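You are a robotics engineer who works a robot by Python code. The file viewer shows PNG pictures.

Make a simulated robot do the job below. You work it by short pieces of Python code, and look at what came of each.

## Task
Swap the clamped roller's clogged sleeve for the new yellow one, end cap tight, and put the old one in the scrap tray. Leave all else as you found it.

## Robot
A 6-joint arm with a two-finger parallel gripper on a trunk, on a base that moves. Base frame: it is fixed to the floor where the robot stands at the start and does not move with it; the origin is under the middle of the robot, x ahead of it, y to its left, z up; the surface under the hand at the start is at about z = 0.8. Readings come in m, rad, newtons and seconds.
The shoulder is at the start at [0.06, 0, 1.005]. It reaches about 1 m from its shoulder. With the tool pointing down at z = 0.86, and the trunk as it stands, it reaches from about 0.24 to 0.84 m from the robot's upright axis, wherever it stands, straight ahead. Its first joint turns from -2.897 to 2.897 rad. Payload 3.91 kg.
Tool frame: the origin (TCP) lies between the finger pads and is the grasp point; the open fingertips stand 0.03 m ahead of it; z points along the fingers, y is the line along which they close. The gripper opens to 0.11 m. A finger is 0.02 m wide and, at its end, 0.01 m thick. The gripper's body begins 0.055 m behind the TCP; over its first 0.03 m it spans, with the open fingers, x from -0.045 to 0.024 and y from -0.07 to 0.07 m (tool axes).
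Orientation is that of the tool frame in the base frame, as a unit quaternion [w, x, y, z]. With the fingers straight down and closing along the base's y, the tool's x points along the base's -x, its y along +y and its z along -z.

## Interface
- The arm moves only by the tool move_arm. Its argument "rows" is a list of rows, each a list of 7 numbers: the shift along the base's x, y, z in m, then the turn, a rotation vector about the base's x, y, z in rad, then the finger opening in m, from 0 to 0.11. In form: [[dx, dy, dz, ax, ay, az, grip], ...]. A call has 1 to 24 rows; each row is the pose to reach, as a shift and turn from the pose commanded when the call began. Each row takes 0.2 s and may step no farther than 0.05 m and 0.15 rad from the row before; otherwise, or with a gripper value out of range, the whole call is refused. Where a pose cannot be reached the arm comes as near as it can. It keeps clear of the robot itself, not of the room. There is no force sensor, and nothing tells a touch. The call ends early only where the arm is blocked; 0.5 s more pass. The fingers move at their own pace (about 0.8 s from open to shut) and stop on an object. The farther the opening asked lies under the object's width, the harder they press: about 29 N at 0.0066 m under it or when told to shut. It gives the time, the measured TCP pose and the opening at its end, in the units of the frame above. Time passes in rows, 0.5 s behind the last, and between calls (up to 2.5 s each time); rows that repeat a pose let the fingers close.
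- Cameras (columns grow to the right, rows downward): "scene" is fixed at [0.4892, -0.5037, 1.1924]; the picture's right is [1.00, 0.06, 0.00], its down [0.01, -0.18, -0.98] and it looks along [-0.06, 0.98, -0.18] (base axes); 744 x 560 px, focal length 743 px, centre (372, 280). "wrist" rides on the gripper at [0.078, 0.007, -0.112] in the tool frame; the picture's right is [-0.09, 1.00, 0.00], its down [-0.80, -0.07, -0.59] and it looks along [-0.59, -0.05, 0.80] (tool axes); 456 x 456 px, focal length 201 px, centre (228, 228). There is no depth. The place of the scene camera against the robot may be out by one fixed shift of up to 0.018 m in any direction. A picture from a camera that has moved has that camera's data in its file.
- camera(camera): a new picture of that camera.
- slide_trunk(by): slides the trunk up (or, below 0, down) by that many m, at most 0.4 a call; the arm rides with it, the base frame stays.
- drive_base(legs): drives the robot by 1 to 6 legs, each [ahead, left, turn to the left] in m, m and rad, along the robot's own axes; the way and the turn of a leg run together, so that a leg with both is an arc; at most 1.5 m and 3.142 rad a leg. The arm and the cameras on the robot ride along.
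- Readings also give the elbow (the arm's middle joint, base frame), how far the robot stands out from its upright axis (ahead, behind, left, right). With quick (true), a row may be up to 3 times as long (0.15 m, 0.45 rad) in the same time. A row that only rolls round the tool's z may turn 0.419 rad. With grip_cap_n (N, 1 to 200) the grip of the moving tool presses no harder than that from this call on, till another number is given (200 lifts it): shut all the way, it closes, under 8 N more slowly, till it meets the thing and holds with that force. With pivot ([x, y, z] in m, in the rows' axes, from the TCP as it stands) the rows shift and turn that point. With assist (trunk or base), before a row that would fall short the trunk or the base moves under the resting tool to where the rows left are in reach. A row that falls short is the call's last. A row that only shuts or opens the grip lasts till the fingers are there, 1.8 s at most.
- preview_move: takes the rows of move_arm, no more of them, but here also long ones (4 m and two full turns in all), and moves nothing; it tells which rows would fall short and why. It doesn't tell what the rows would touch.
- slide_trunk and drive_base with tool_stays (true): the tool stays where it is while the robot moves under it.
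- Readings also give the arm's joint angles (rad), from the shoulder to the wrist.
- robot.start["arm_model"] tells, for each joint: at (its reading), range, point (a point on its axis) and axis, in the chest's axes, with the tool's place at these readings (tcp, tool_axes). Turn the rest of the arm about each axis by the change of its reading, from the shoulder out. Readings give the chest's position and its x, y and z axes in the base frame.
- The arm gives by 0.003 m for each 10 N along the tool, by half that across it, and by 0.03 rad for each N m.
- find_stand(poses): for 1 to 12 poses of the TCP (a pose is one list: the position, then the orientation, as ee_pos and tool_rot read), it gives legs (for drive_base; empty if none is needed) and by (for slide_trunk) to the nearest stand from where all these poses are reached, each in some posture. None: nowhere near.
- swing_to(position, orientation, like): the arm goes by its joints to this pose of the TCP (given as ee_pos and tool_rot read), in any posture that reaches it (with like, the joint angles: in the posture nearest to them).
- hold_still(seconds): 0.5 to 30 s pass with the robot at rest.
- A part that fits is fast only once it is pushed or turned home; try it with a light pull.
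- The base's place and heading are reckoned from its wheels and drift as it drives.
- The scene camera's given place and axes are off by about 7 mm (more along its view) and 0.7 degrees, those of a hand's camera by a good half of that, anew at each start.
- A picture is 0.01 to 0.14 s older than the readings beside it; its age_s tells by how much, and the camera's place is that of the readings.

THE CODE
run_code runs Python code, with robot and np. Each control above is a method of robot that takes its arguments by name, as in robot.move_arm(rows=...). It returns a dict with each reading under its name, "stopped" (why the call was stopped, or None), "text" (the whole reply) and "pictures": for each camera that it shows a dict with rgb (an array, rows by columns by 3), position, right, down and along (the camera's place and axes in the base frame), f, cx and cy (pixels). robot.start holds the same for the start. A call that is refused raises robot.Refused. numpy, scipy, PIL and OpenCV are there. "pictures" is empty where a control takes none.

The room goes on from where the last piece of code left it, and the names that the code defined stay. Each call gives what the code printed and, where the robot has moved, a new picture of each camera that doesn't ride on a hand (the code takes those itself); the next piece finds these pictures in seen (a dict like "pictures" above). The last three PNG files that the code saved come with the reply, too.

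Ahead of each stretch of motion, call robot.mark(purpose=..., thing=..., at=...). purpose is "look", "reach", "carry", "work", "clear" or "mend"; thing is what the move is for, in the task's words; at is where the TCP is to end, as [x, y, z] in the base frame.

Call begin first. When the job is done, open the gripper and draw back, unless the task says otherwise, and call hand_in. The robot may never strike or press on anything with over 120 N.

Request:
begin()

```text
The code runs in /workdir/runs/start0.
time: 0.0
ee_pos: [0.0957, 0.3272, 1.2156]
tool_rot: [-0.001, 0.001, 1.0, 0.0]
width: 0.1098
joint angles: [-1.66, 0.019, 0.0, 1.449, 0.0, 1.672, 1.66]
elbow: [0.0634, -0.0401, 1.4357]
trunk travel left (down, up): [-0.42, 0.12]
robot x, y, heading: [0.0006, 0.0009, -0.002]
stands out: [0.28, 0.28, 0.397, 0.28]
chest position: [0.0, 0.0007, 1.0042]
chest axes: [[1.0, 0.0, 0.0005], [0.0, 1.0, -0.0006], [-0.0005, 0.0006, 1.0]]
at 0 s; pictures: scene
```

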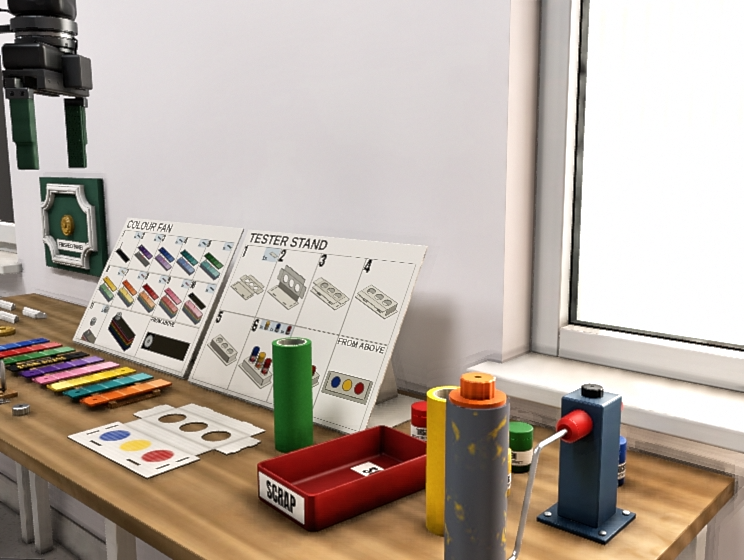

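```python
import numpy as np, cv2
from PIL import Image
print(robot.start.keys())
print(robot.start['arm_model'])
s=robot.camera(camera='scene'); w=robot.camera(camera='wrist')
for k,v in s['pictures']['scene'].items():
    if k!='rgb': print(k,v)
for k,v in w['pictures']['wrist'].items():
    if k!='rgb': print(k,v)
S0=s['pictures']['scene']; W0=w['pictures']['wrist']
Image.fromarray(S0['rgb'][330:560,400:680]).resize((1120,920),Image.LANCZOS).save('a.png')
Image.fromarray(W0['rgb']).resize((912,912),Image.LANCZOS).save('b.png')
print(s['text'])
```

```text
dict_keys(['stopped', 'text', 'time', 'ee_pos', 'tool_rot', 'width', 'joint angles', 'elbow', 'trunk travel left (down, up)', 'robot x, y, heading', 'stands out', 'chest position', 'chest axes', 'pictures', 'arm_model'])
{'at': [-1.65963, 0.01972, 0.0, 1.44915, 0.0, 1.67272, 1.65963], 'range': [[-2.86234, 2.86234], [-1.46608, 2.05949], [0.0, 0.0], [0.03491, 2.6529], [-2.86234, 2.86234], [-2.00713, 2.00713], [-3.00197, 3.00197]], 'point': [[0.0604, -0.0005, -0.1799], [0.0605, -0.0006, 0.0001], [0.0603, 0.0018, 0.1291], [0.0644, -0.0422, 0.431], [0.0537, 0.077, 0.393], [0.097, 0.3253, 0.4181], [0.097, 0.3254, 0.3481]], 'axis': [[-0.0005, 0.0006, -1.0], [-0.9961, -0.0886, 0.0004], [0.0, 0.0, 0.0], [-0.9961, -0.0886, 0.0004], [-0.0881, 0.9908, 0.1024], [-0.9961, -0.0886, 0.0004], [-0.0004, 0.0006, -1.0]], 'slides': [False, False, False, False, False, False, False], 'tcp': [0.0969, 0.3255, 0.2131], 'tool_axes': [[-1.0, 0.0001, 0.0004], [0.0001, 1.0, 0.0006], [-0.0004, 0.0006, -1.0]]}
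position [ 0.4892 -0.5037  1.1924]
right [0.9983 0.0579 0.    ]
down [ 0.0102 -0.176  -0.9843]
along [-0.057   0.9827 -0.1763]
f 743.1
cx 372.0
cy 280.0
age_s 0.024
position [0.0168 0.334  1.3297]
right [ 8.860e-02  9.961e-01 -1.000e-04]
down [ 0.8007 -0.0711  0.5949]
along [ 0.5925 -0.0528 -0.8038]
f 200.9
cx 228.0
cy 228.0
age_s 0.022
taken
at 0 s; pictures: a.png, b.png
```

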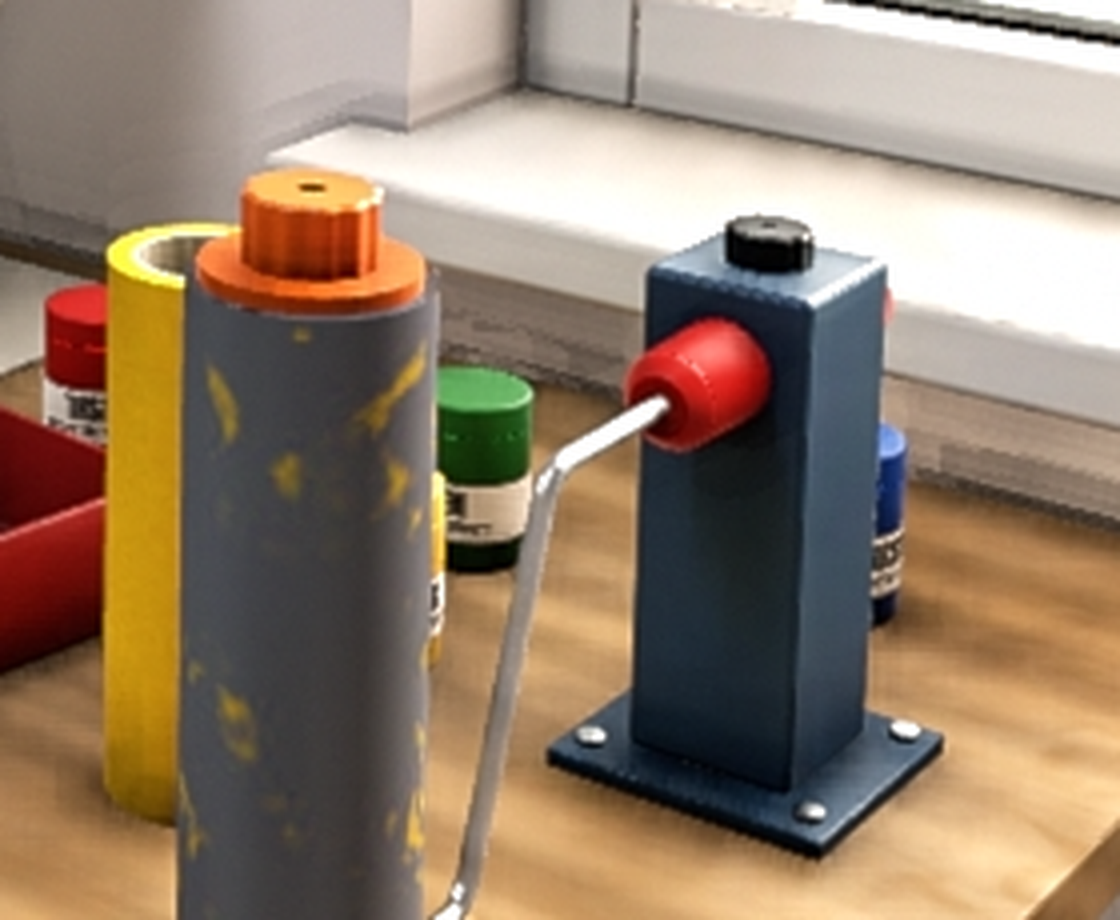

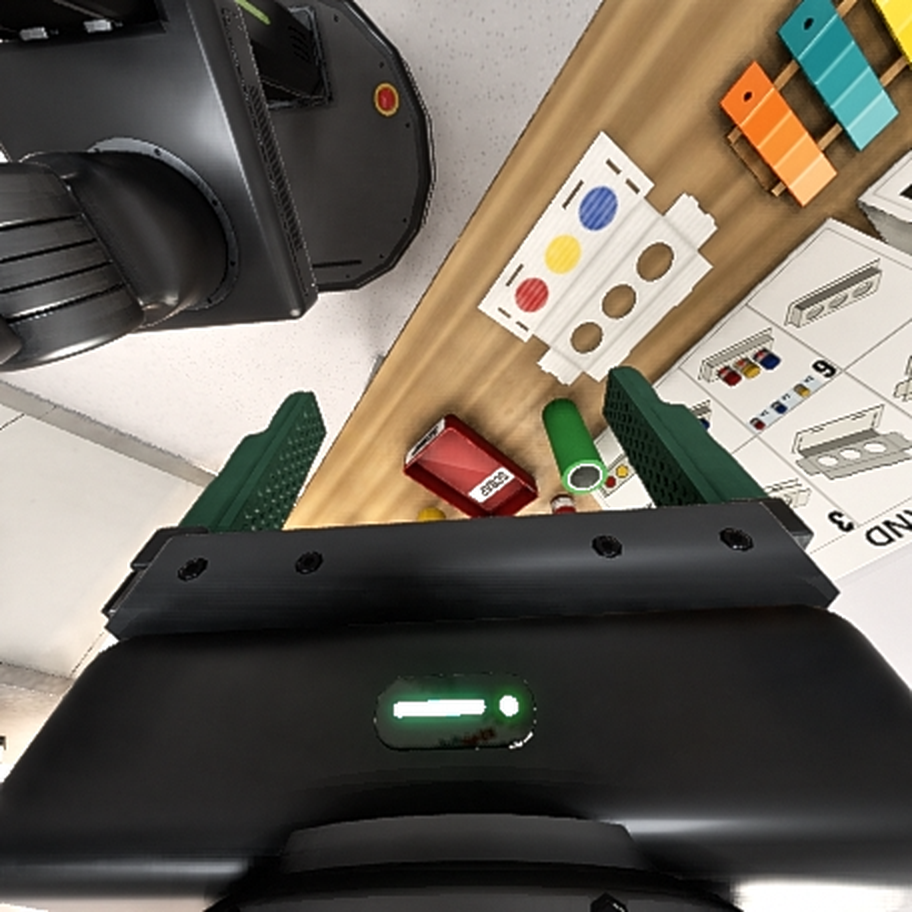

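```python
from scipy.spatial.transform import Rotation as R
def ray(P,u,v):
    d=np.array(P['along'])+np.array(P['right'])*(u-P['cx'])/P['f']+np.array(P['down'])*(v-P['cy'])/P['f']
    return np.array(P['position']),d
def onz(P,u,v,z):
    o,d=ray(P,u,v); return o+d*(z-o[2])/d[2]
def proj(P,X):
    d=np.array(X)-np.array(P['position']); z=d@np.array(P['along'])
    return np.array([P['cx']+P['f']*(d@np.array(P['right']))/z,P['cy']+P['f']*(d@np.array(P['down']))/z])
def tri(obs):
    A=np.zeros((3,3));b=np.zeros(3)
    for P,u,v in obs:
        o,d=ray(P,u,v); d=d/np.linalg.norm(d); M=np.eye(3)-np.outer(d,d); A+=M;b+=M@o
    X=np.linalg.solve(A,b)
    return X,[np.round(proj(P,X)-[u,v],1) for P,u,v in obs]
np.set_printoptions(precision=4,suppress=True)
print('green top',tri([(S0,292,342),(W0,584/2,476/2)]))
print('blue dot',tri([(S0,114,436),(W0,598/2,208/2)]))
print('red dot',tri([(S0,157,456),(W0,532/2,295/2)]))
print('card corner',tri([(S0,68,435),(W0,603/2,131/2)]))
for n,(u,v) in dict(yel_bottom=(443,531),green_b=(293,447),clamp_front=(604,544),clamp_l=(537,520),clamp_r=(636,517),tray_f=(314,532),tray_l=(260,498),tab1=(0,443),tab2=(200,552),tab3=(740,485),tab4=(670,560)).items():
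    print(n,onz(S0,u,v,0.8))
Image.fromarray(S0['rgb'][320:560,230:530]).resize((1200,960),Image.LANCZOS).save('a.png')
Image.fromarray(W0['rgb'][170:280,180:320]).resize((1120,880),Image.LANCZOS).save('b.png')
```

```text
green top (array([0.3335, 0.4588, 0.9422]), [array([ 5.8, -6. ]), array([-1.8, -4.2])])
blue dot (array([0.0688, 0.4883, 0.7859]), [array([ 6.5, -2.5]), array([-1.8, -4. ])])
red dot (array([0.1575, 0.4143, 0.7904]), [array([ 6.7, -3.1]), array([-1.7, -3.3])])
card corner (array([0.0005, 0.4864, 0.7853]), [array([ 5.7, -1.5]), array([-1.6, -3.9])])
yel_bottom [0.5215 0.2126 0.8   ]
green_b [0.3304 0.4213 0.8   ]
clamp_front [0.6819 0.1963 0.8   ]
clamp_l [0.6226 0.2416 0.8   ]
clamp_r [0.7301 0.2544 0.8   ]
tray_f [0.3881 0.2029 0.8   ]
tray_l [0.3167 0.2745 0.8   ]
tab1 [-0.0656  0.4119  0.8   ]
tab2 [0.2813 0.158  0.8   ]
tab3 [0.8749 0.3399 0.8   ]
tab4 [0.7382 0.1701 0.8   ]
at 0 s; pictures: a.png, b.png
```

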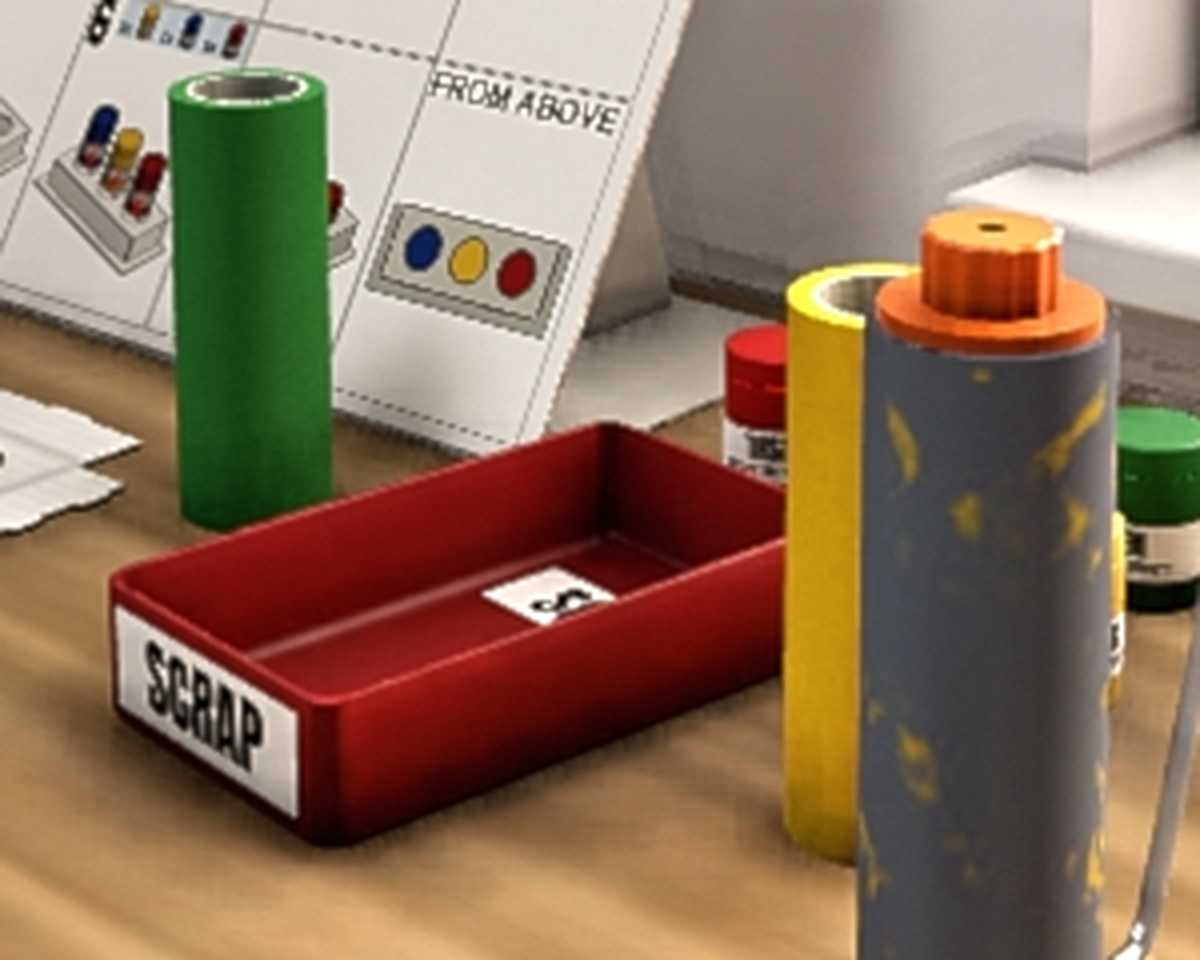

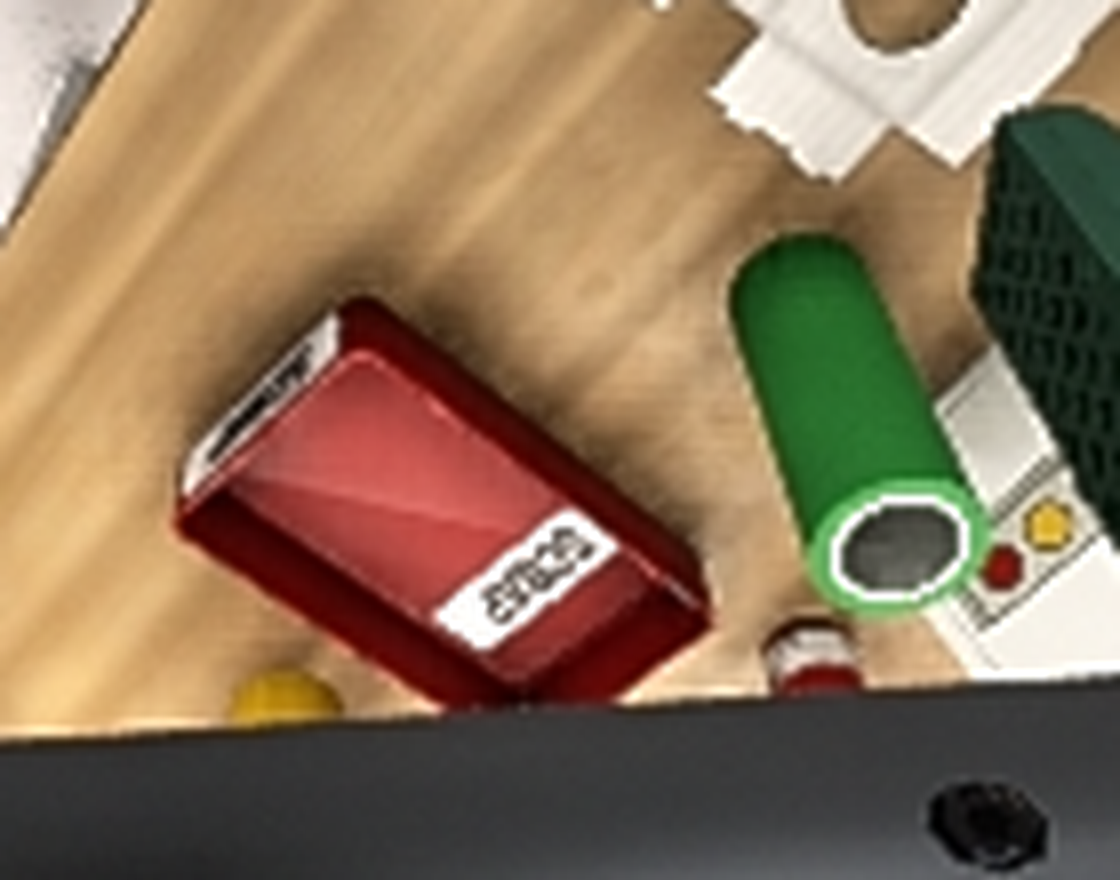

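```python
R0=R.from_quat([0,1,0,0])  # xyzw: fingers down
def Q(q): return R.from_quat([q[1],q[2],q[3],q[0]])
def toq(r):
    q=r.as_quat(); return [q[3],q[0],q[1],q[2]]
def yawR(y): return R.from_rotvec([0,0,y])*R0
cmd={'p':np.array(robot.start['ee_pos'],float),'R':Q(robot.start['tool_rot']),'g':0.11}
LOG=[]
def rows_of(poses):
    return [list(map(float,list(p-cmd['p'])+list((r*cmd['R'].inv()).as_rotvec())+[g])) for p,r,g in poses]
def send(poses,**kw):
    out=None
    for i in range(0,len(poses),24):
        ch=poses[i:i+24]
        out=robot.move_arm(rows=rows_of(ch),**kw)
        cmd['p'],cmd['R'],cmd['g']=np.array(ch[-1][0],float),ch[-1][1],ch[-1][2]
        if out['stopped']:
            print('STOPPED',out['stopped'],out['text']); break
    rep(out); return out
def rep(o):
    e=(Q(o['tool_rot'])*cmd['R'].inv()).as_rotvec()
    print('t',o['time'],'p',o['ee_pos'],'dp',np.array(o['ee_pos'])-cmd['p'],'drot',e,'w',o['width'],'j',o['joint angles'])
def ease(n,k=0.25):
    # trapezoid speed profile, n rows
    t=np.linspace(0,1,1001); v=np.minimum(1,np.minimum(t,1-t)/k+0.15); s=np.cumsum(v); s=(s-s[0])/(s[-1]-s[0])
    return np.interp(np.arange(1,n+1)/n,t,s)
def line(p1,R1,g1,n,start=None,k=0.25):
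    p0,Ra,g0=start if start else (cmd['p'],cmd['R'],cmd['g'])
    rv=(R1*Ra.inv()).as_rotvec()
    return [(p0+(np.array(p1)-p0)*s,R.from_rotvec(rv*s)*Ra,g0+(g1-g0)*s) for s in ease(n,k)]
def chk(poses):
    p,r=cmd['p'],cmd['R']; a=b=0
    for q,s,g in poses:
        a=max(a,np.linalg.norm(q-p)); b=max(b,(s*r.inv()).magnitude()); p,r=q,s
    print('rows',len(poses),'max step',round(a,4),round(b,3))
def wpic(name=None,scale=2):
    o=robot.camera(camera='wrist'); P=o['pictures']['wrist']
    P['ee']=np.array(last['ee_pos']); P['R']=Q(last['tool_rot']); LOG.append(P)
    if name: Image.fromarray(P['rgb']).resize((456*scale,456*scale),Image.LANCZOS).save(name)
    return P
def crop(P,x0,y0,x1,y1,s,name):
    Image.fromarray(P['rgb'][y0:y1,x0:x1]).resize(((x1-x0)*s,(y1-y0)*s),Image.BICUBIC).save(name)
W0['ee']=np.array(robot.start['ee_pos']);W0['R']=Q(robot.start['tool_rot'])
ps=line([0.41,0.145,1.20],yawR(-0.7),0.09,10)
chk(ps)
print(robot.preview_move(rows=rows_of(ps))['text'])
robot.mark(purpose='reach',thing='end cap',at=[0.54,0.064,1.03])
last=send(ps)
print(last['pictures'].keys())
W1=wpic('a.png')
```

```text
rows 10 max step 0.0444 0.085
every row is in reach
t 2.8 p [0.4104, 0.1444, 1.2015] dp [ 0.0004 -0.0006  0.0015] drot [-0.0019  0.0007  0.004 ] w 0.0941 j [-0.56, 0.143, 0.0, 1.375, 0.0, 1.627, 1.253]
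dict_keys([])
at 3 s; pictures: scene, a.png
```

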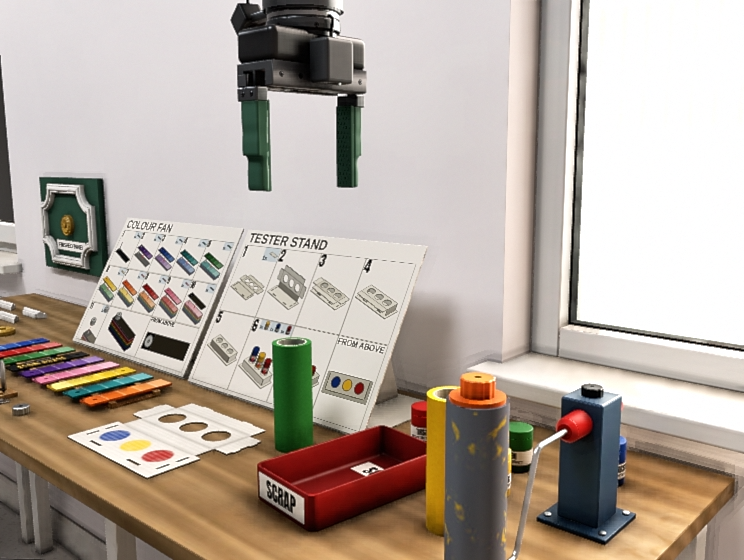

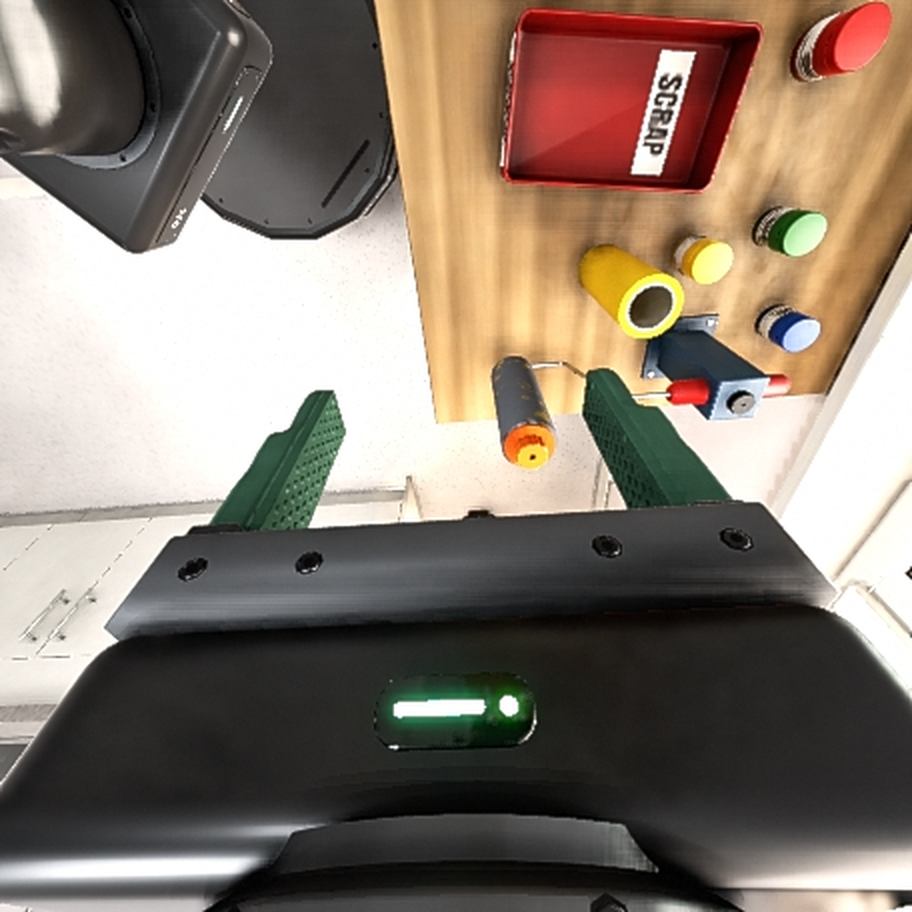

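```python
S1=seen['scene']
print(last['text'])
crop(W1,230,160,300,250,12,'a.png')
crop(W1,280,110,360,180,12,'b.png')
print('cap top',tri([(S0,478.1,376.9),(W1,532/2,457/2)]))
print('clamp knob',tri([(S0,592.3,386.5),(W1,742/2,404/2)]))
print('yellow top',tri([(S0,449,392),(W1,651/2,305/2)]))
crop(S1,220,80,390,200,6,'c.png')
```

```text
time: 2.8
ee_pos: [0.4104, 0.1444, 1.2015]
tool_rot: [0.0, 0.341, 0.94, -0.001]
width: 0.0941
joint angles: [-0.56, 0.143, 0.0, 1.375, 0.0, 1.627, 1.253]
elbow: [0.0684, 0.0046, 1.4368]
joints allow a turn about the tool's z of: [1.745, -4.189]
trunk travel left (down, up): [-0.42, 0.12]
robot x, y, heading: [0.0006, 0.0009, -0.002]
stands out: [0.466, 0.28, 0.28, 0.28]
chest position: [-0.0002, 0.0009, 1.0056]
chest axes: [[1.0, 0.0, -0.0003], [0.0, 1.0, -0.0004], [0.0003, 0.0004, 1.0]]
cap top (array([0.551 , 0.0919, 1.0107]), [array([10.3, -6.6]), array([-3.7, -4.1])])
clamp knob (array([0.6857, 0.2613, 0.9512]), [array([ 7.9, -7. ]), array([-4.1, -4.2])])
yellow top (array([0.5366, 0.2452, 0.9457]), [array([ 9.7, -5.3]), array([-4.8, -4.6])])
at 3 s; pictures: a.png, b.png, c.png
```

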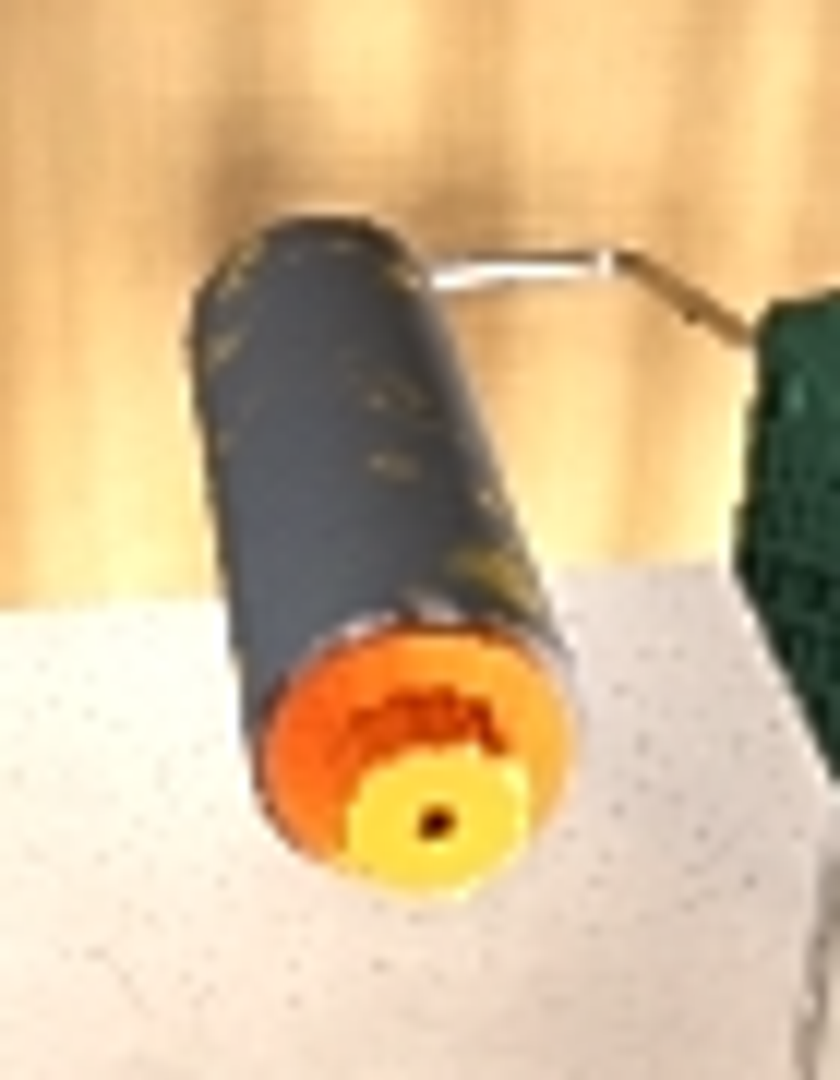

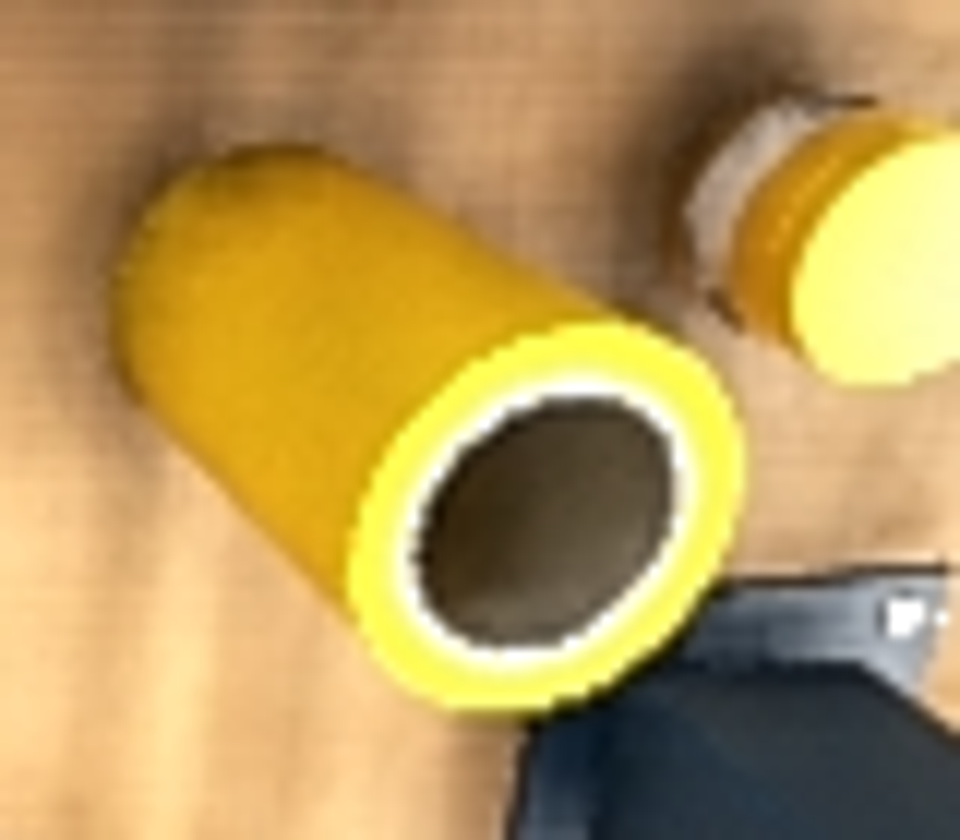

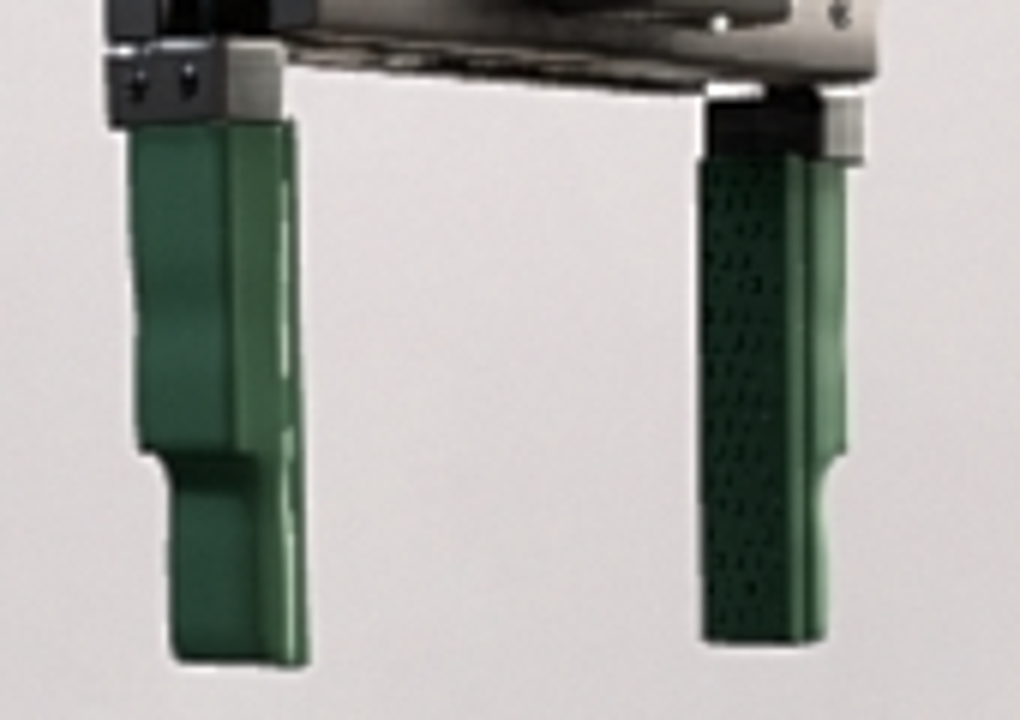

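```python
ps=line([0.515,0.10,1.125],yawR(-1.65),0.07,9); chk(ps)
last=send(ps); W2=wpic('a.png')
ps=line([0.548,0.085,1.08],yawR(-2.55),0.06,8); chk(ps)
last=send(ps); W3=wpic('b.png')
print(last['text'])
```

```text
rows 9 max step 0.0185 0.129
t 5.7 p [0.5151, 0.0984, 1.1269] dp [ 0.0001 -0.0016  0.0019] drot [ 0.0001  0.0028 -0.0014] w 0.07 j [-0.353, 0.37, 0.0, 1.318, 0.002, 1.456, 2.004]
rows 8 max step 0.0088 0.137
t 8.2 p [0.5484, 0.0842, 1.0817] dp [ 0.0004 -0.0008  0.0017] drot [0.0019 0.0006 0.0032] w 0.0601 j [-0.302, 0.466, 0.0, 1.314, 0.002, 1.36, 2.848]
time: 8.2
ee_pos: [0.5484, 0.0842, 1.0817]
tool_rot: [-0.001, 0.956, 0.293, 0.0]
width: 0.0601
joint angles: [-0.302, 0.466, 0.0, 1.314, 0.002, 1.36, 2.848]
elbow: [0.1998, 0.0411, 1.4112]
joints allow a turn about the tool's z of: [0.0, -5.76]
trunk travel left (down, up): [-0.42, 0.12]
robot x, y, heading: [0.0006, 0.0009, -0.002]
stands out: [0.643, 0.28, 0.28, 0.28]
chest position: [-0.0001, -0.0001, 1.0044]
chest axes: [[1.0, 0.0, -0.001], [0.0, 1.0, -0.0004], [0.001, 0.0004, 1.0]]
at 8 s; pictures: scene, a.png, b.png
```

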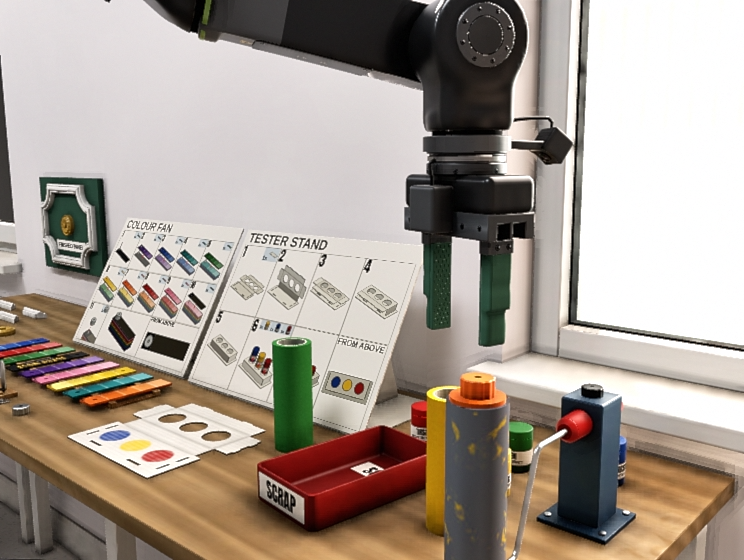

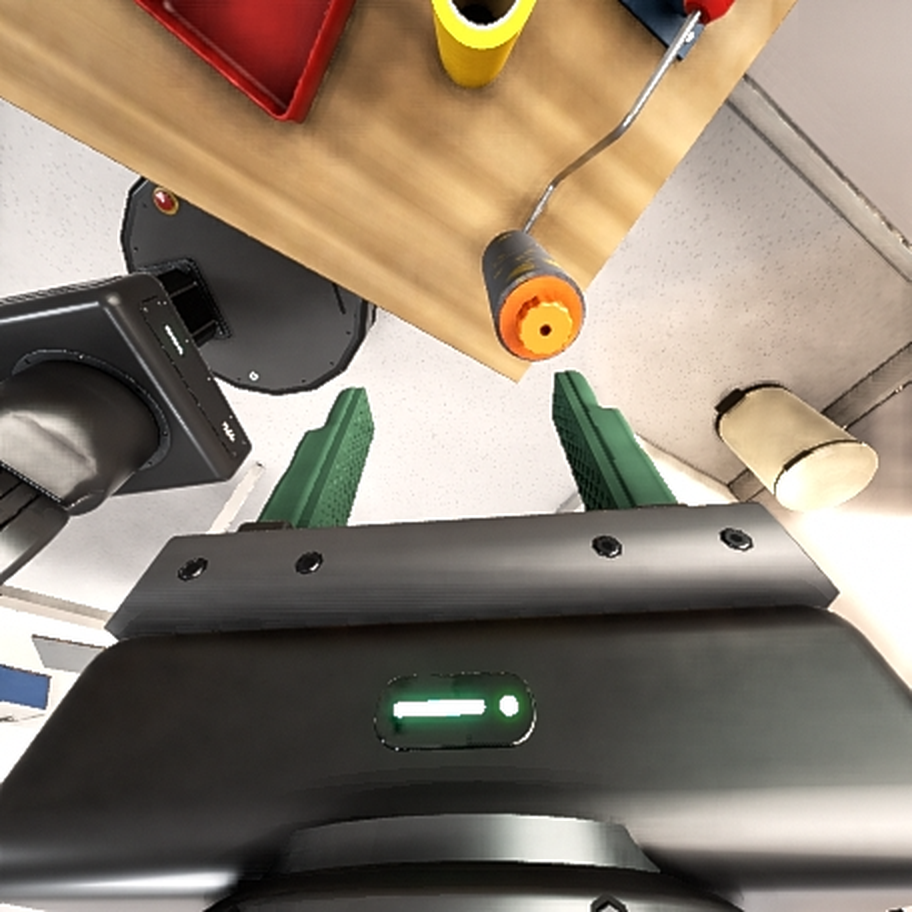

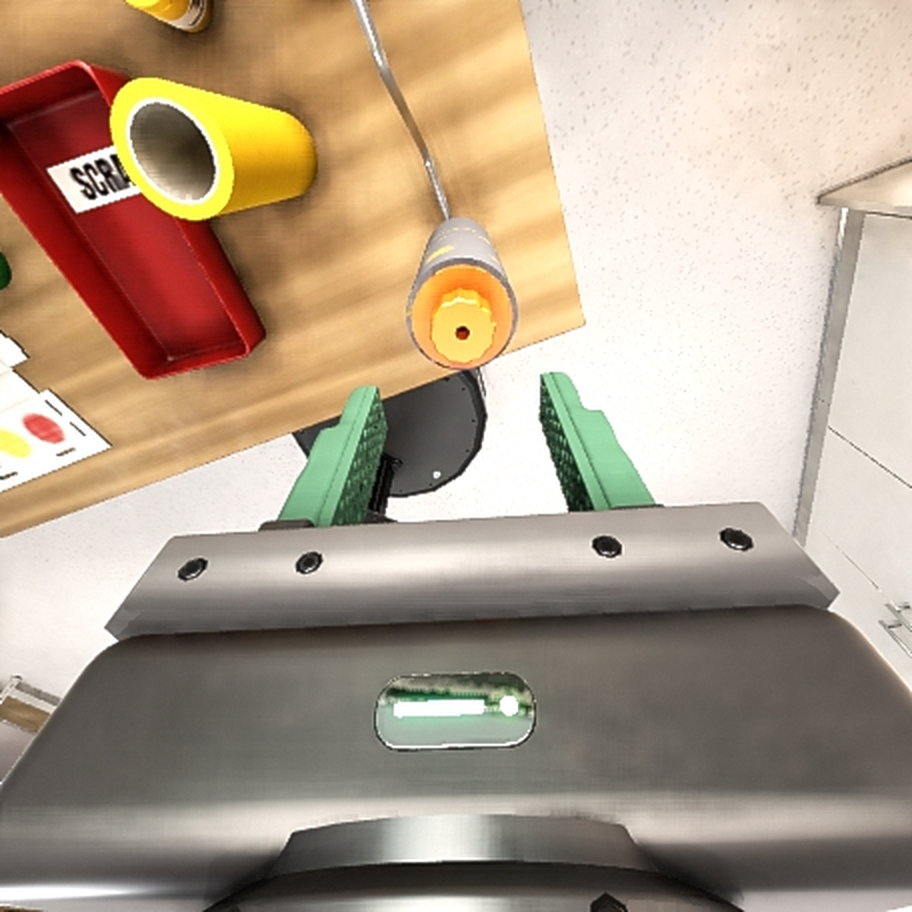

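```python
S3=seen['scene']
def sheet(items,name,s=10,h=24,cols=4):
    # items: (P,u,v,label) ; crop about the nearest integer, marks the given point
    tiles=[]
    for P,u,v,l in items:
        im=np.pad(P['rgb'],((h+2,h+2),(h+2,h+2),(0,0)))
        x0=int(round(u))-h//2;y0=int(round(v))-h//2
        t=im[y0+h+2:y0+2*h+2,x0+h+2:x0+2*h+2]
        t=np.array(Image.fromarray(t).resize((h*s,h*s),Image.BICUBIC))
        c=(int((u-x0)*s),int((v-y0)*s))
        cv2.drawMarker(t,c,(255,0,255),cv2.MARKER_CROSS,9,1)
        cv2.putText(t,f'{l} {u:.1f},{v:.1f}',(2,12),cv2.FONT_HERSHEY_SIMPLEX,0.42,(0,0,255),1)
        tiles.append(np.pad(t,((1,1),(1,1),(0,0))))
    while len(tiles)%cols: tiles.append(np.zeros_like(tiles[0]))
    Image.fromarray(np.vstack([np.hstack(tiles[i:i+cols]) for i in range(0,len(tiles),cols)])).save(name)
obs=[('cap',S0,478.1,376.9),('cap',W1,266.2,228.5),('cap',W2,272.5,165),('cap',W3,231,166.2),
('tc',W1,218,211.5),('tc',W2,258.5,190.5),('tc',W3,292.5,161.5),
('red',S0,157,456),('red',W0,266,147.5),('red',W3,22.5,214),
('knob',S0,592.3,386.5),('knob',W1,371,202),
('blue',S0,114,436),('blue',W0,299,104),
('cc',S0,68,435),('cc',W0,301.5,65.5),
('green',S0,293.6,342),('green',W0,292.5,238.3),
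('cr',S0,146,477),('cr',W0,239,153.5),('cr',W3,55.5,223.5),
('yel',W1,325.4,153.4),('yel',W3,86,75),('yd',S0,135,445.5),('yd',W0,281.5,127)]
sheet([(P,u,v,n) for n,P,u,v in obs],'a.png',cols=5)
crop(W3,160,110,310,230,8,'b.png')
crop(S3,410,290,530,420,8,'c.png')
```

```text
at 8 s; pictures: a.png, b.png, c.png
```

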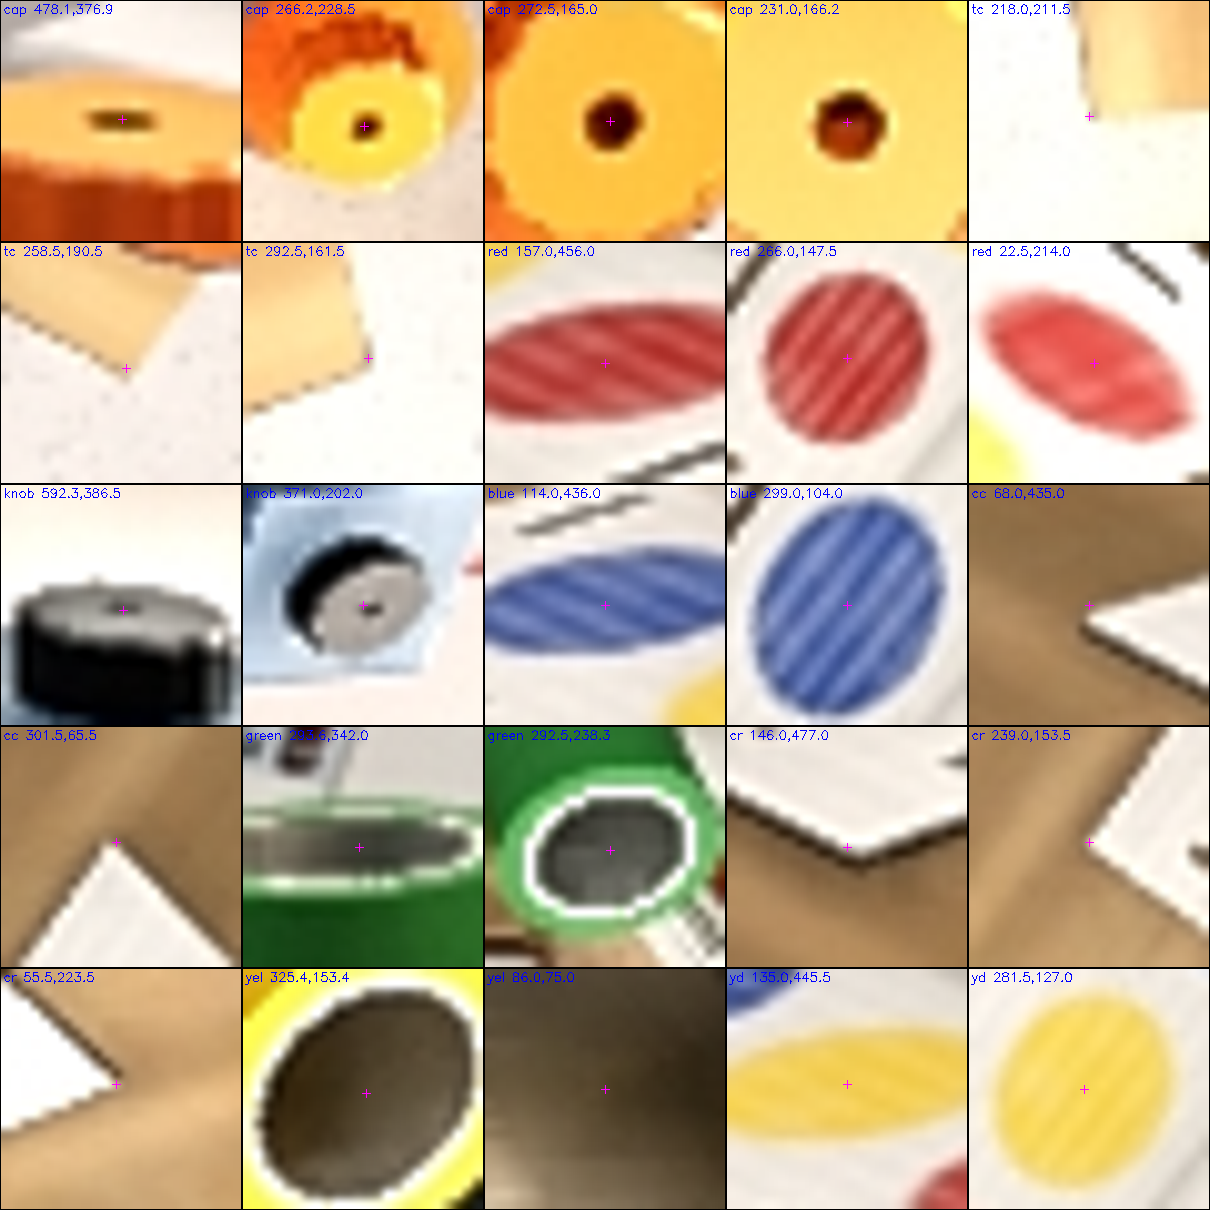

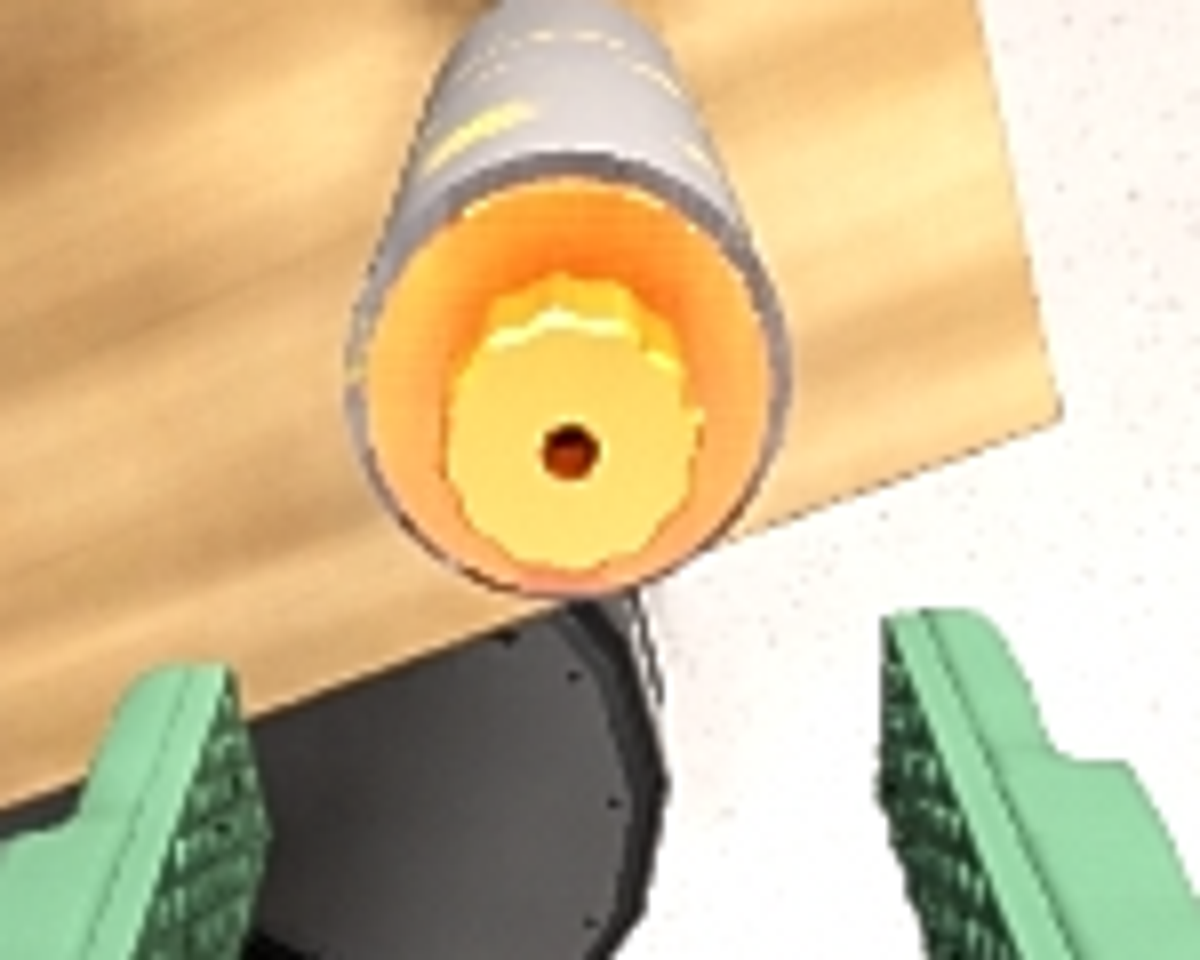

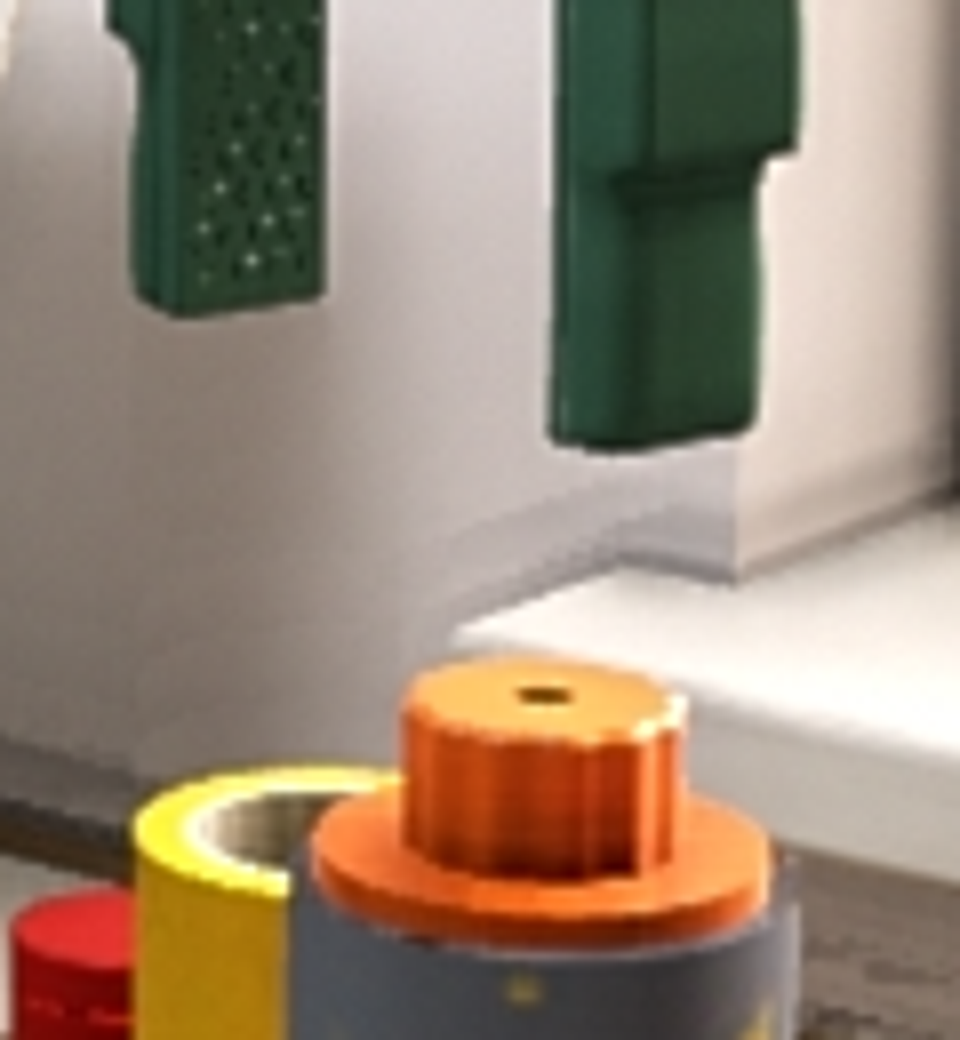

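```python
from scipy.optimize import least_squares
obs=[('cap',S0,478.1,377.0),('cap',W1,266.3,228.6),('cap',W2,272.7,165),('cap',W3,231.3,166.5),
('tc',W1,218.3,212),('tc',W2,258.8,191.5),('tc',W3,292.7,162.3),
('red',S0,157,455.9),('red',W0,265.9,147.5),('red',W3,21.8,214.2),
('knob',S0,592.4,386.3),('knob',W1,371.7,202.3),
('blue',S0,114.5,435.6),('blue',W0,299,104.1),
('cc',S0,67.3,436.6),('cc',W0,301.2,65.2),
('green',S0,292.3,341.8),('green',W0,292.5,238.4),
('cr',S0,147.3,477.8),('cr',W0,238.8,153.7),('cr',W3,56,223.4),
('yd',S0,135,445.4),('yd',W0,281.4,127.1)]
def tp(Wp,x): return Wp['ee']+Wp['R'].apply(x)
known=[(S0,tp(W3,[-.01,-.03,.03]),431.9,329.7),(S0,tp(W3,[.01,-.03,.03]),451,327.1),(S0,tp(W3,[-.01,.03,.03]),478.7,345.1),
(S0,tp(W1,[.01,.045,.03]),337.2,187),(S0,tp(W1,[-.01,.045,.03]),351.7,187.5),(S0,tp(W1,[-.01,-.045,.03]),271.5,190.8),
(W3,tp(W3,[.01,-.03,.03]),188.7,193.1),(W3,tp(W3,[-.01,-.03,.03]),193.7,214.4),(W3,tp(W3,[.01,.03,.03]),270.5,186.9),(W3,tp(W3,[-.01,.03,.03]),269.7,209.4)]
CAL=np.zeros(12)
def C(P,cal=None):
    cal=CAL if cal is None else cal
    c=cal[:6] if P['cx']>300 else cal[6:]
    M=np.array([P['right'],P['down'],P['along']]).T
    M2=M@R.from_rotvec(c[3:]).as_matrix()
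    return dict(position=np.array(P['position'])+M@c[:3],right=M2[:,0],down=M2[:,1],along=M2[:,2],f=P['f'],cx=P['cx'],cy=P['cy'],rgb=P['rgb'])
def bundle(verbose=True):
    global CAL,PT
    names=sorted(set(o[0] for o in obs))
    X0=np.concatenate([tri([(C(P),u,v) for n,P,u,v in obs if n==k])[0] for k in names])
    def res(x):
        cal=x[:12];X=x[12:].reshape(-1,3);r=[]
        for n,P,u,v in obs: r+=list((proj(C(P,cal),X[names.index(n)])-[u,v])/(0.7 if P['cx']>300 else 0.5))
        for P,Y,u,v in known: r+=list((proj(C(P,cal),Y)-[u,v])/1.0)
        r+=list(cal/np.array([.012]*3+[.012]*3+[.004]*3+[.007]*3))
        return np.array(r)
    s=least_squares(res,np.r_[CAL,X0],x_scale=0.001,loss='soft_l1')
    CAL=s.x[:12];PT=dict(zip(names,s.x[12:].reshape(-1,3)))
    cov=np.linalg.inv(s.jac.T@s.jac); sd=np.sqrt(np.diag(cov))
    print('cal',CAL,'\nsd',sd[:12])
    for i,n in enumerate(names): print(n,PT[n],sd[12+3*i:15+3*i])
    if verbose:
        for n,P,u,v in obs: print(n,P['cx'],np.round(proj(C(P),PT[n])-[u,v],1),end='; ')
        print()
        for P,Y,u,v in known: print(np.round(proj(C(P),Y)-[u,v],1),end='; ')
bundle()
print('\nwrist only raw',tri([(P,u,v) for n,P,u,v in obs if n=='cap' and P['cx']<300]))
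```

```text
cal [ 0.0087 -0.0057 -0.0197  0.0094  0.0131  0.0056 -0.0016  0.0009  0.0035
 -0.0014  0.0021 -0.0009] 
sd [0.004  0.0041 0.0034 0.0061 0.0056 0.0048 0.0008 0.0008 0.0018 0.0035
 0.0024 0.0048]
blue [0.0786 0.4877 0.7994] [0.0021 0.0023 0.0034]
cap [0.5617 0.0902 1.0147] [0.0005 0.0007 0.0008]
cc [0.0101 0.4842 0.7983] [0.0022 0.0025 0.0036]
cr [0.1756 0.3466 0.8   ] [0.0016 0.0014 0.0025]
green [0.3453 0.4626 0.9481] [0.002  0.0016 0.0023]
knob [0.7017 0.2608 0.9529] [0.0019 0.0022 0.0023]
red [0.1656 0.416  0.7999] [0.0018 0.0016 0.0027]
tc [ 0.5622 -0.0507  0.7983] [0.0011 0.002  0.0051]
yd [0.1222 0.4514 0.7999] [0.002  0.002  0.0031]
cap 372.0 [ 0.3 -0.1]; cap 228.0 [-0.   0.2]; cap 228.0 [-0.7 -0.4]; cap 228.0 [0.2 0. ]; tc 228.0 [ 0.1 -0. ]; tc 228.0 [-0.1 -0.3]; tc 228.0 [0.2 0.2]; red 372.0 [ 0.4 -0. ]; red 228.0 [ 0.  -0.2]; red 228.0 [0.1 0.2]; knob 372.0 [-0.3  0.3]; knob 228.0 [0.2 0.3]; blue 372.0 [ 0. -0.]; blue 228.0 [-0. -0.]; cc 372.0 [-0.  0.]; cc 228.0 [0. 0.]; green 372.0 [-0.  0.]; green 228.0 [0. 0.]; cr 372.0 [-0.2  0.1]; cr 228.0 [-0.1  0.1]; cr 228.0 [-0.2 -0.1]; yd 372.0 [ 0.1 -0. ]; yd 228.0 [-0.1 -0.1]; 
[1.  0.6]; [0.4 0.3]; [-1.   0.3]; [-3.2 -0.6]; [-2.6 -0.6]; [ 3.1 -0.4]; [ 1.  -0.2]; [0.9 0.7]; [-0.9 -0.3]; [-1.   0.2]; 
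wrist only raw (array([0.564 , 0.0905, 1.0114]), [array([-0.1,  0.5]), array([-0.9,  0. ]), array([-0.3, -1.1])])
at 8 s; pictures: none, as the robot has not moved
```

```python
h3=0.0308;h1=0.0478
known=[(S0,tp(W3,[-.01,-h3,.03]),431.9,329.7),(S0,tp(W3,[.01,-h3,.03]),451,327.1),(S0,tp(W3,[-.01,h3,.03]),478.7,345.1),
(S0,tp(W1,[.01,h1,.03]),337.2,187),(S0,tp(W1,[-.01,h1,.03]),351.7,187.5),(S0,tp(W1,[-.01,-h1,.03]),271.5,190.8),
(W3,tp(W3,[.01,-h3,.03]),188.7,193.1),(W3,tp(W3,[-.01,-h3,.03]),193.7,214.4),(W3,tp(W3,[.01,h3,.03]),270.5,186.9),(W3,tp(W3,[-.01,h3,.03]),269.7,209.4)]
bundle()
def circ(c,r,n=(0,0,1),N=48):
    n=np.array(n,float);n/=np.linalg.norm(n);a=np.cross(n,[0.3,1,0.1]);a/=np.linalg.norm(a);b=np.cross(n,a)
    t=np.linspace(0,2*np.pi,N,endpoint=False)
    return np.array(c)+r*(np.outer(np.cos(t),a)+np.outer(np.sin(t),b))
def ov(P,box,s,curves,name=None):
    x0,y0,x1,y1=box
    im=np.array(Image.fromarray(P['rgb'][y0:y1,x0:x1]).resize(((x1-x0)*s,(y1-y0)*s),Image.BICUBIC))
    Pc=C(P)
    cols=[(255,0,255),(0,255,255),(0,255,0),(0,0,255),(255,0,0)]
    for i,cu in enumerate(curves):
        for X in cu:
            u,v=proj(Pc,X); cv2.circle(im,(int((u-x0)*s),int((v-y0)*s)),1,cols[i%5],-1)
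    if name: Image.fromarray(im).save(name)
    return im
c=PT['cap']
cur=[circ(c,0.014),circ(c-[0,0,0.016],0.014),circ(c-[0,0,0.016],0.023),circ(c-[0,0,0.02],0.025),circ(c-[0,0,0.17],0.025)]
yt=tri([(C(W1),325.4,153.4),(C(W3),86,75)]);print('\n',yt)
y=yt[0]
cur2=[circ(y,0.025),circ(y,0.0165),circ([y[0],y[1],0.8],0.025)]
ov(S0,(415,360,535,560),6,cur+cur2,'a.png')
ov(W3,(40,25,280,200),5,cur+cur2,'b.png')
ov(W1,(230,110,360,245),8,cur+cur2,'c.png')
```

```text
cal [ 0.0098 -0.0041 -0.02    0.012   0.0114  0.0052 -0.0017  0.0011  0.0019
 -0.0014  0.003  -0.002 ] 
sd [0.0033 0.0036 0.0026 0.0054 0.0049 0.0035 0.0006 0.0008 0.0015 0.0033
 0.002  0.0045]
blue [0.0777 0.4878 0.8003] [0.002  0.0022 0.0032]
cap [0.5619 0.0904 1.0147] [0.0005 0.0006 0.0008]
cc [0.0092 0.4842 0.7992] [0.002  0.0024 0.0033]
cr [0.1751 0.3469 0.8007] [0.0015 0.0013 0.0023]
green [0.3447 0.4631 0.949 ] [0.0018 0.0016 0.0022]
knob [0.7017 0.2619 0.9533] [0.0018 0.002  0.0021]
red [0.165  0.4163 0.8007] [0.0017 0.0015 0.0025]
tc [ 0.5628 -0.0511  0.7975] [0.0011 0.002  0.005 ]
yd [0.1214 0.4516 0.8007] [0.0018 0.0019 0.0029]
cap 372.0 [ 0.5 -0.2]; cap 228.0 [-0.1  0.1]; cap 228.0 [-0.8 -0.3]; cap 228.0 [ 0.2 -0. ]; tc 228.0 [ 0.1 -0. ]; tc 228.0 [-0.1 -0.2]; tc 228.0 [0.2 0.1]; red 372.0 [ 0.4 -0. ]; red 228.0 [ 0.1 -0.2]; red 228.0 [0.1 0.2]; knob 372.0 [-0.2  0.2]; knob 228.0 [0.1 0.2]; blue 372.0 [-0.  0.]; blue 228.0 [0. 0.]; cc 372.0 [-0.1  0. ]; cc 228.0 [0.  0.1]; green 372.0 [ 0. -0.]; green 228.0 [-0. -0.]; cr 372.0 [-0.2  0.1]; cr 228.0 [-0.1  0.1]; cr 228.0 [-0.1 -0.1]; yd 372.0 [ 0.1 -0. ]; yd 228.0 [-0.1 -0.1]; 
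[0.4 0.5]; [-0.2  0.2]; [-0.5  0.4]; [-1.  -0.5]; [-0.4 -0.4]; [ 0.6 -0.2]; [ 0.5 -0.1]; [0.3 0.6]; [-0.2 -0.2]; [-0.4  0.1]; 
 (array([0.5507, 0.2445, 0.9474]), [array([ 0.3, -0.1]), array([0.6, 0.6])])
at 8 s; pictures: a.png, b.png, c.png
```

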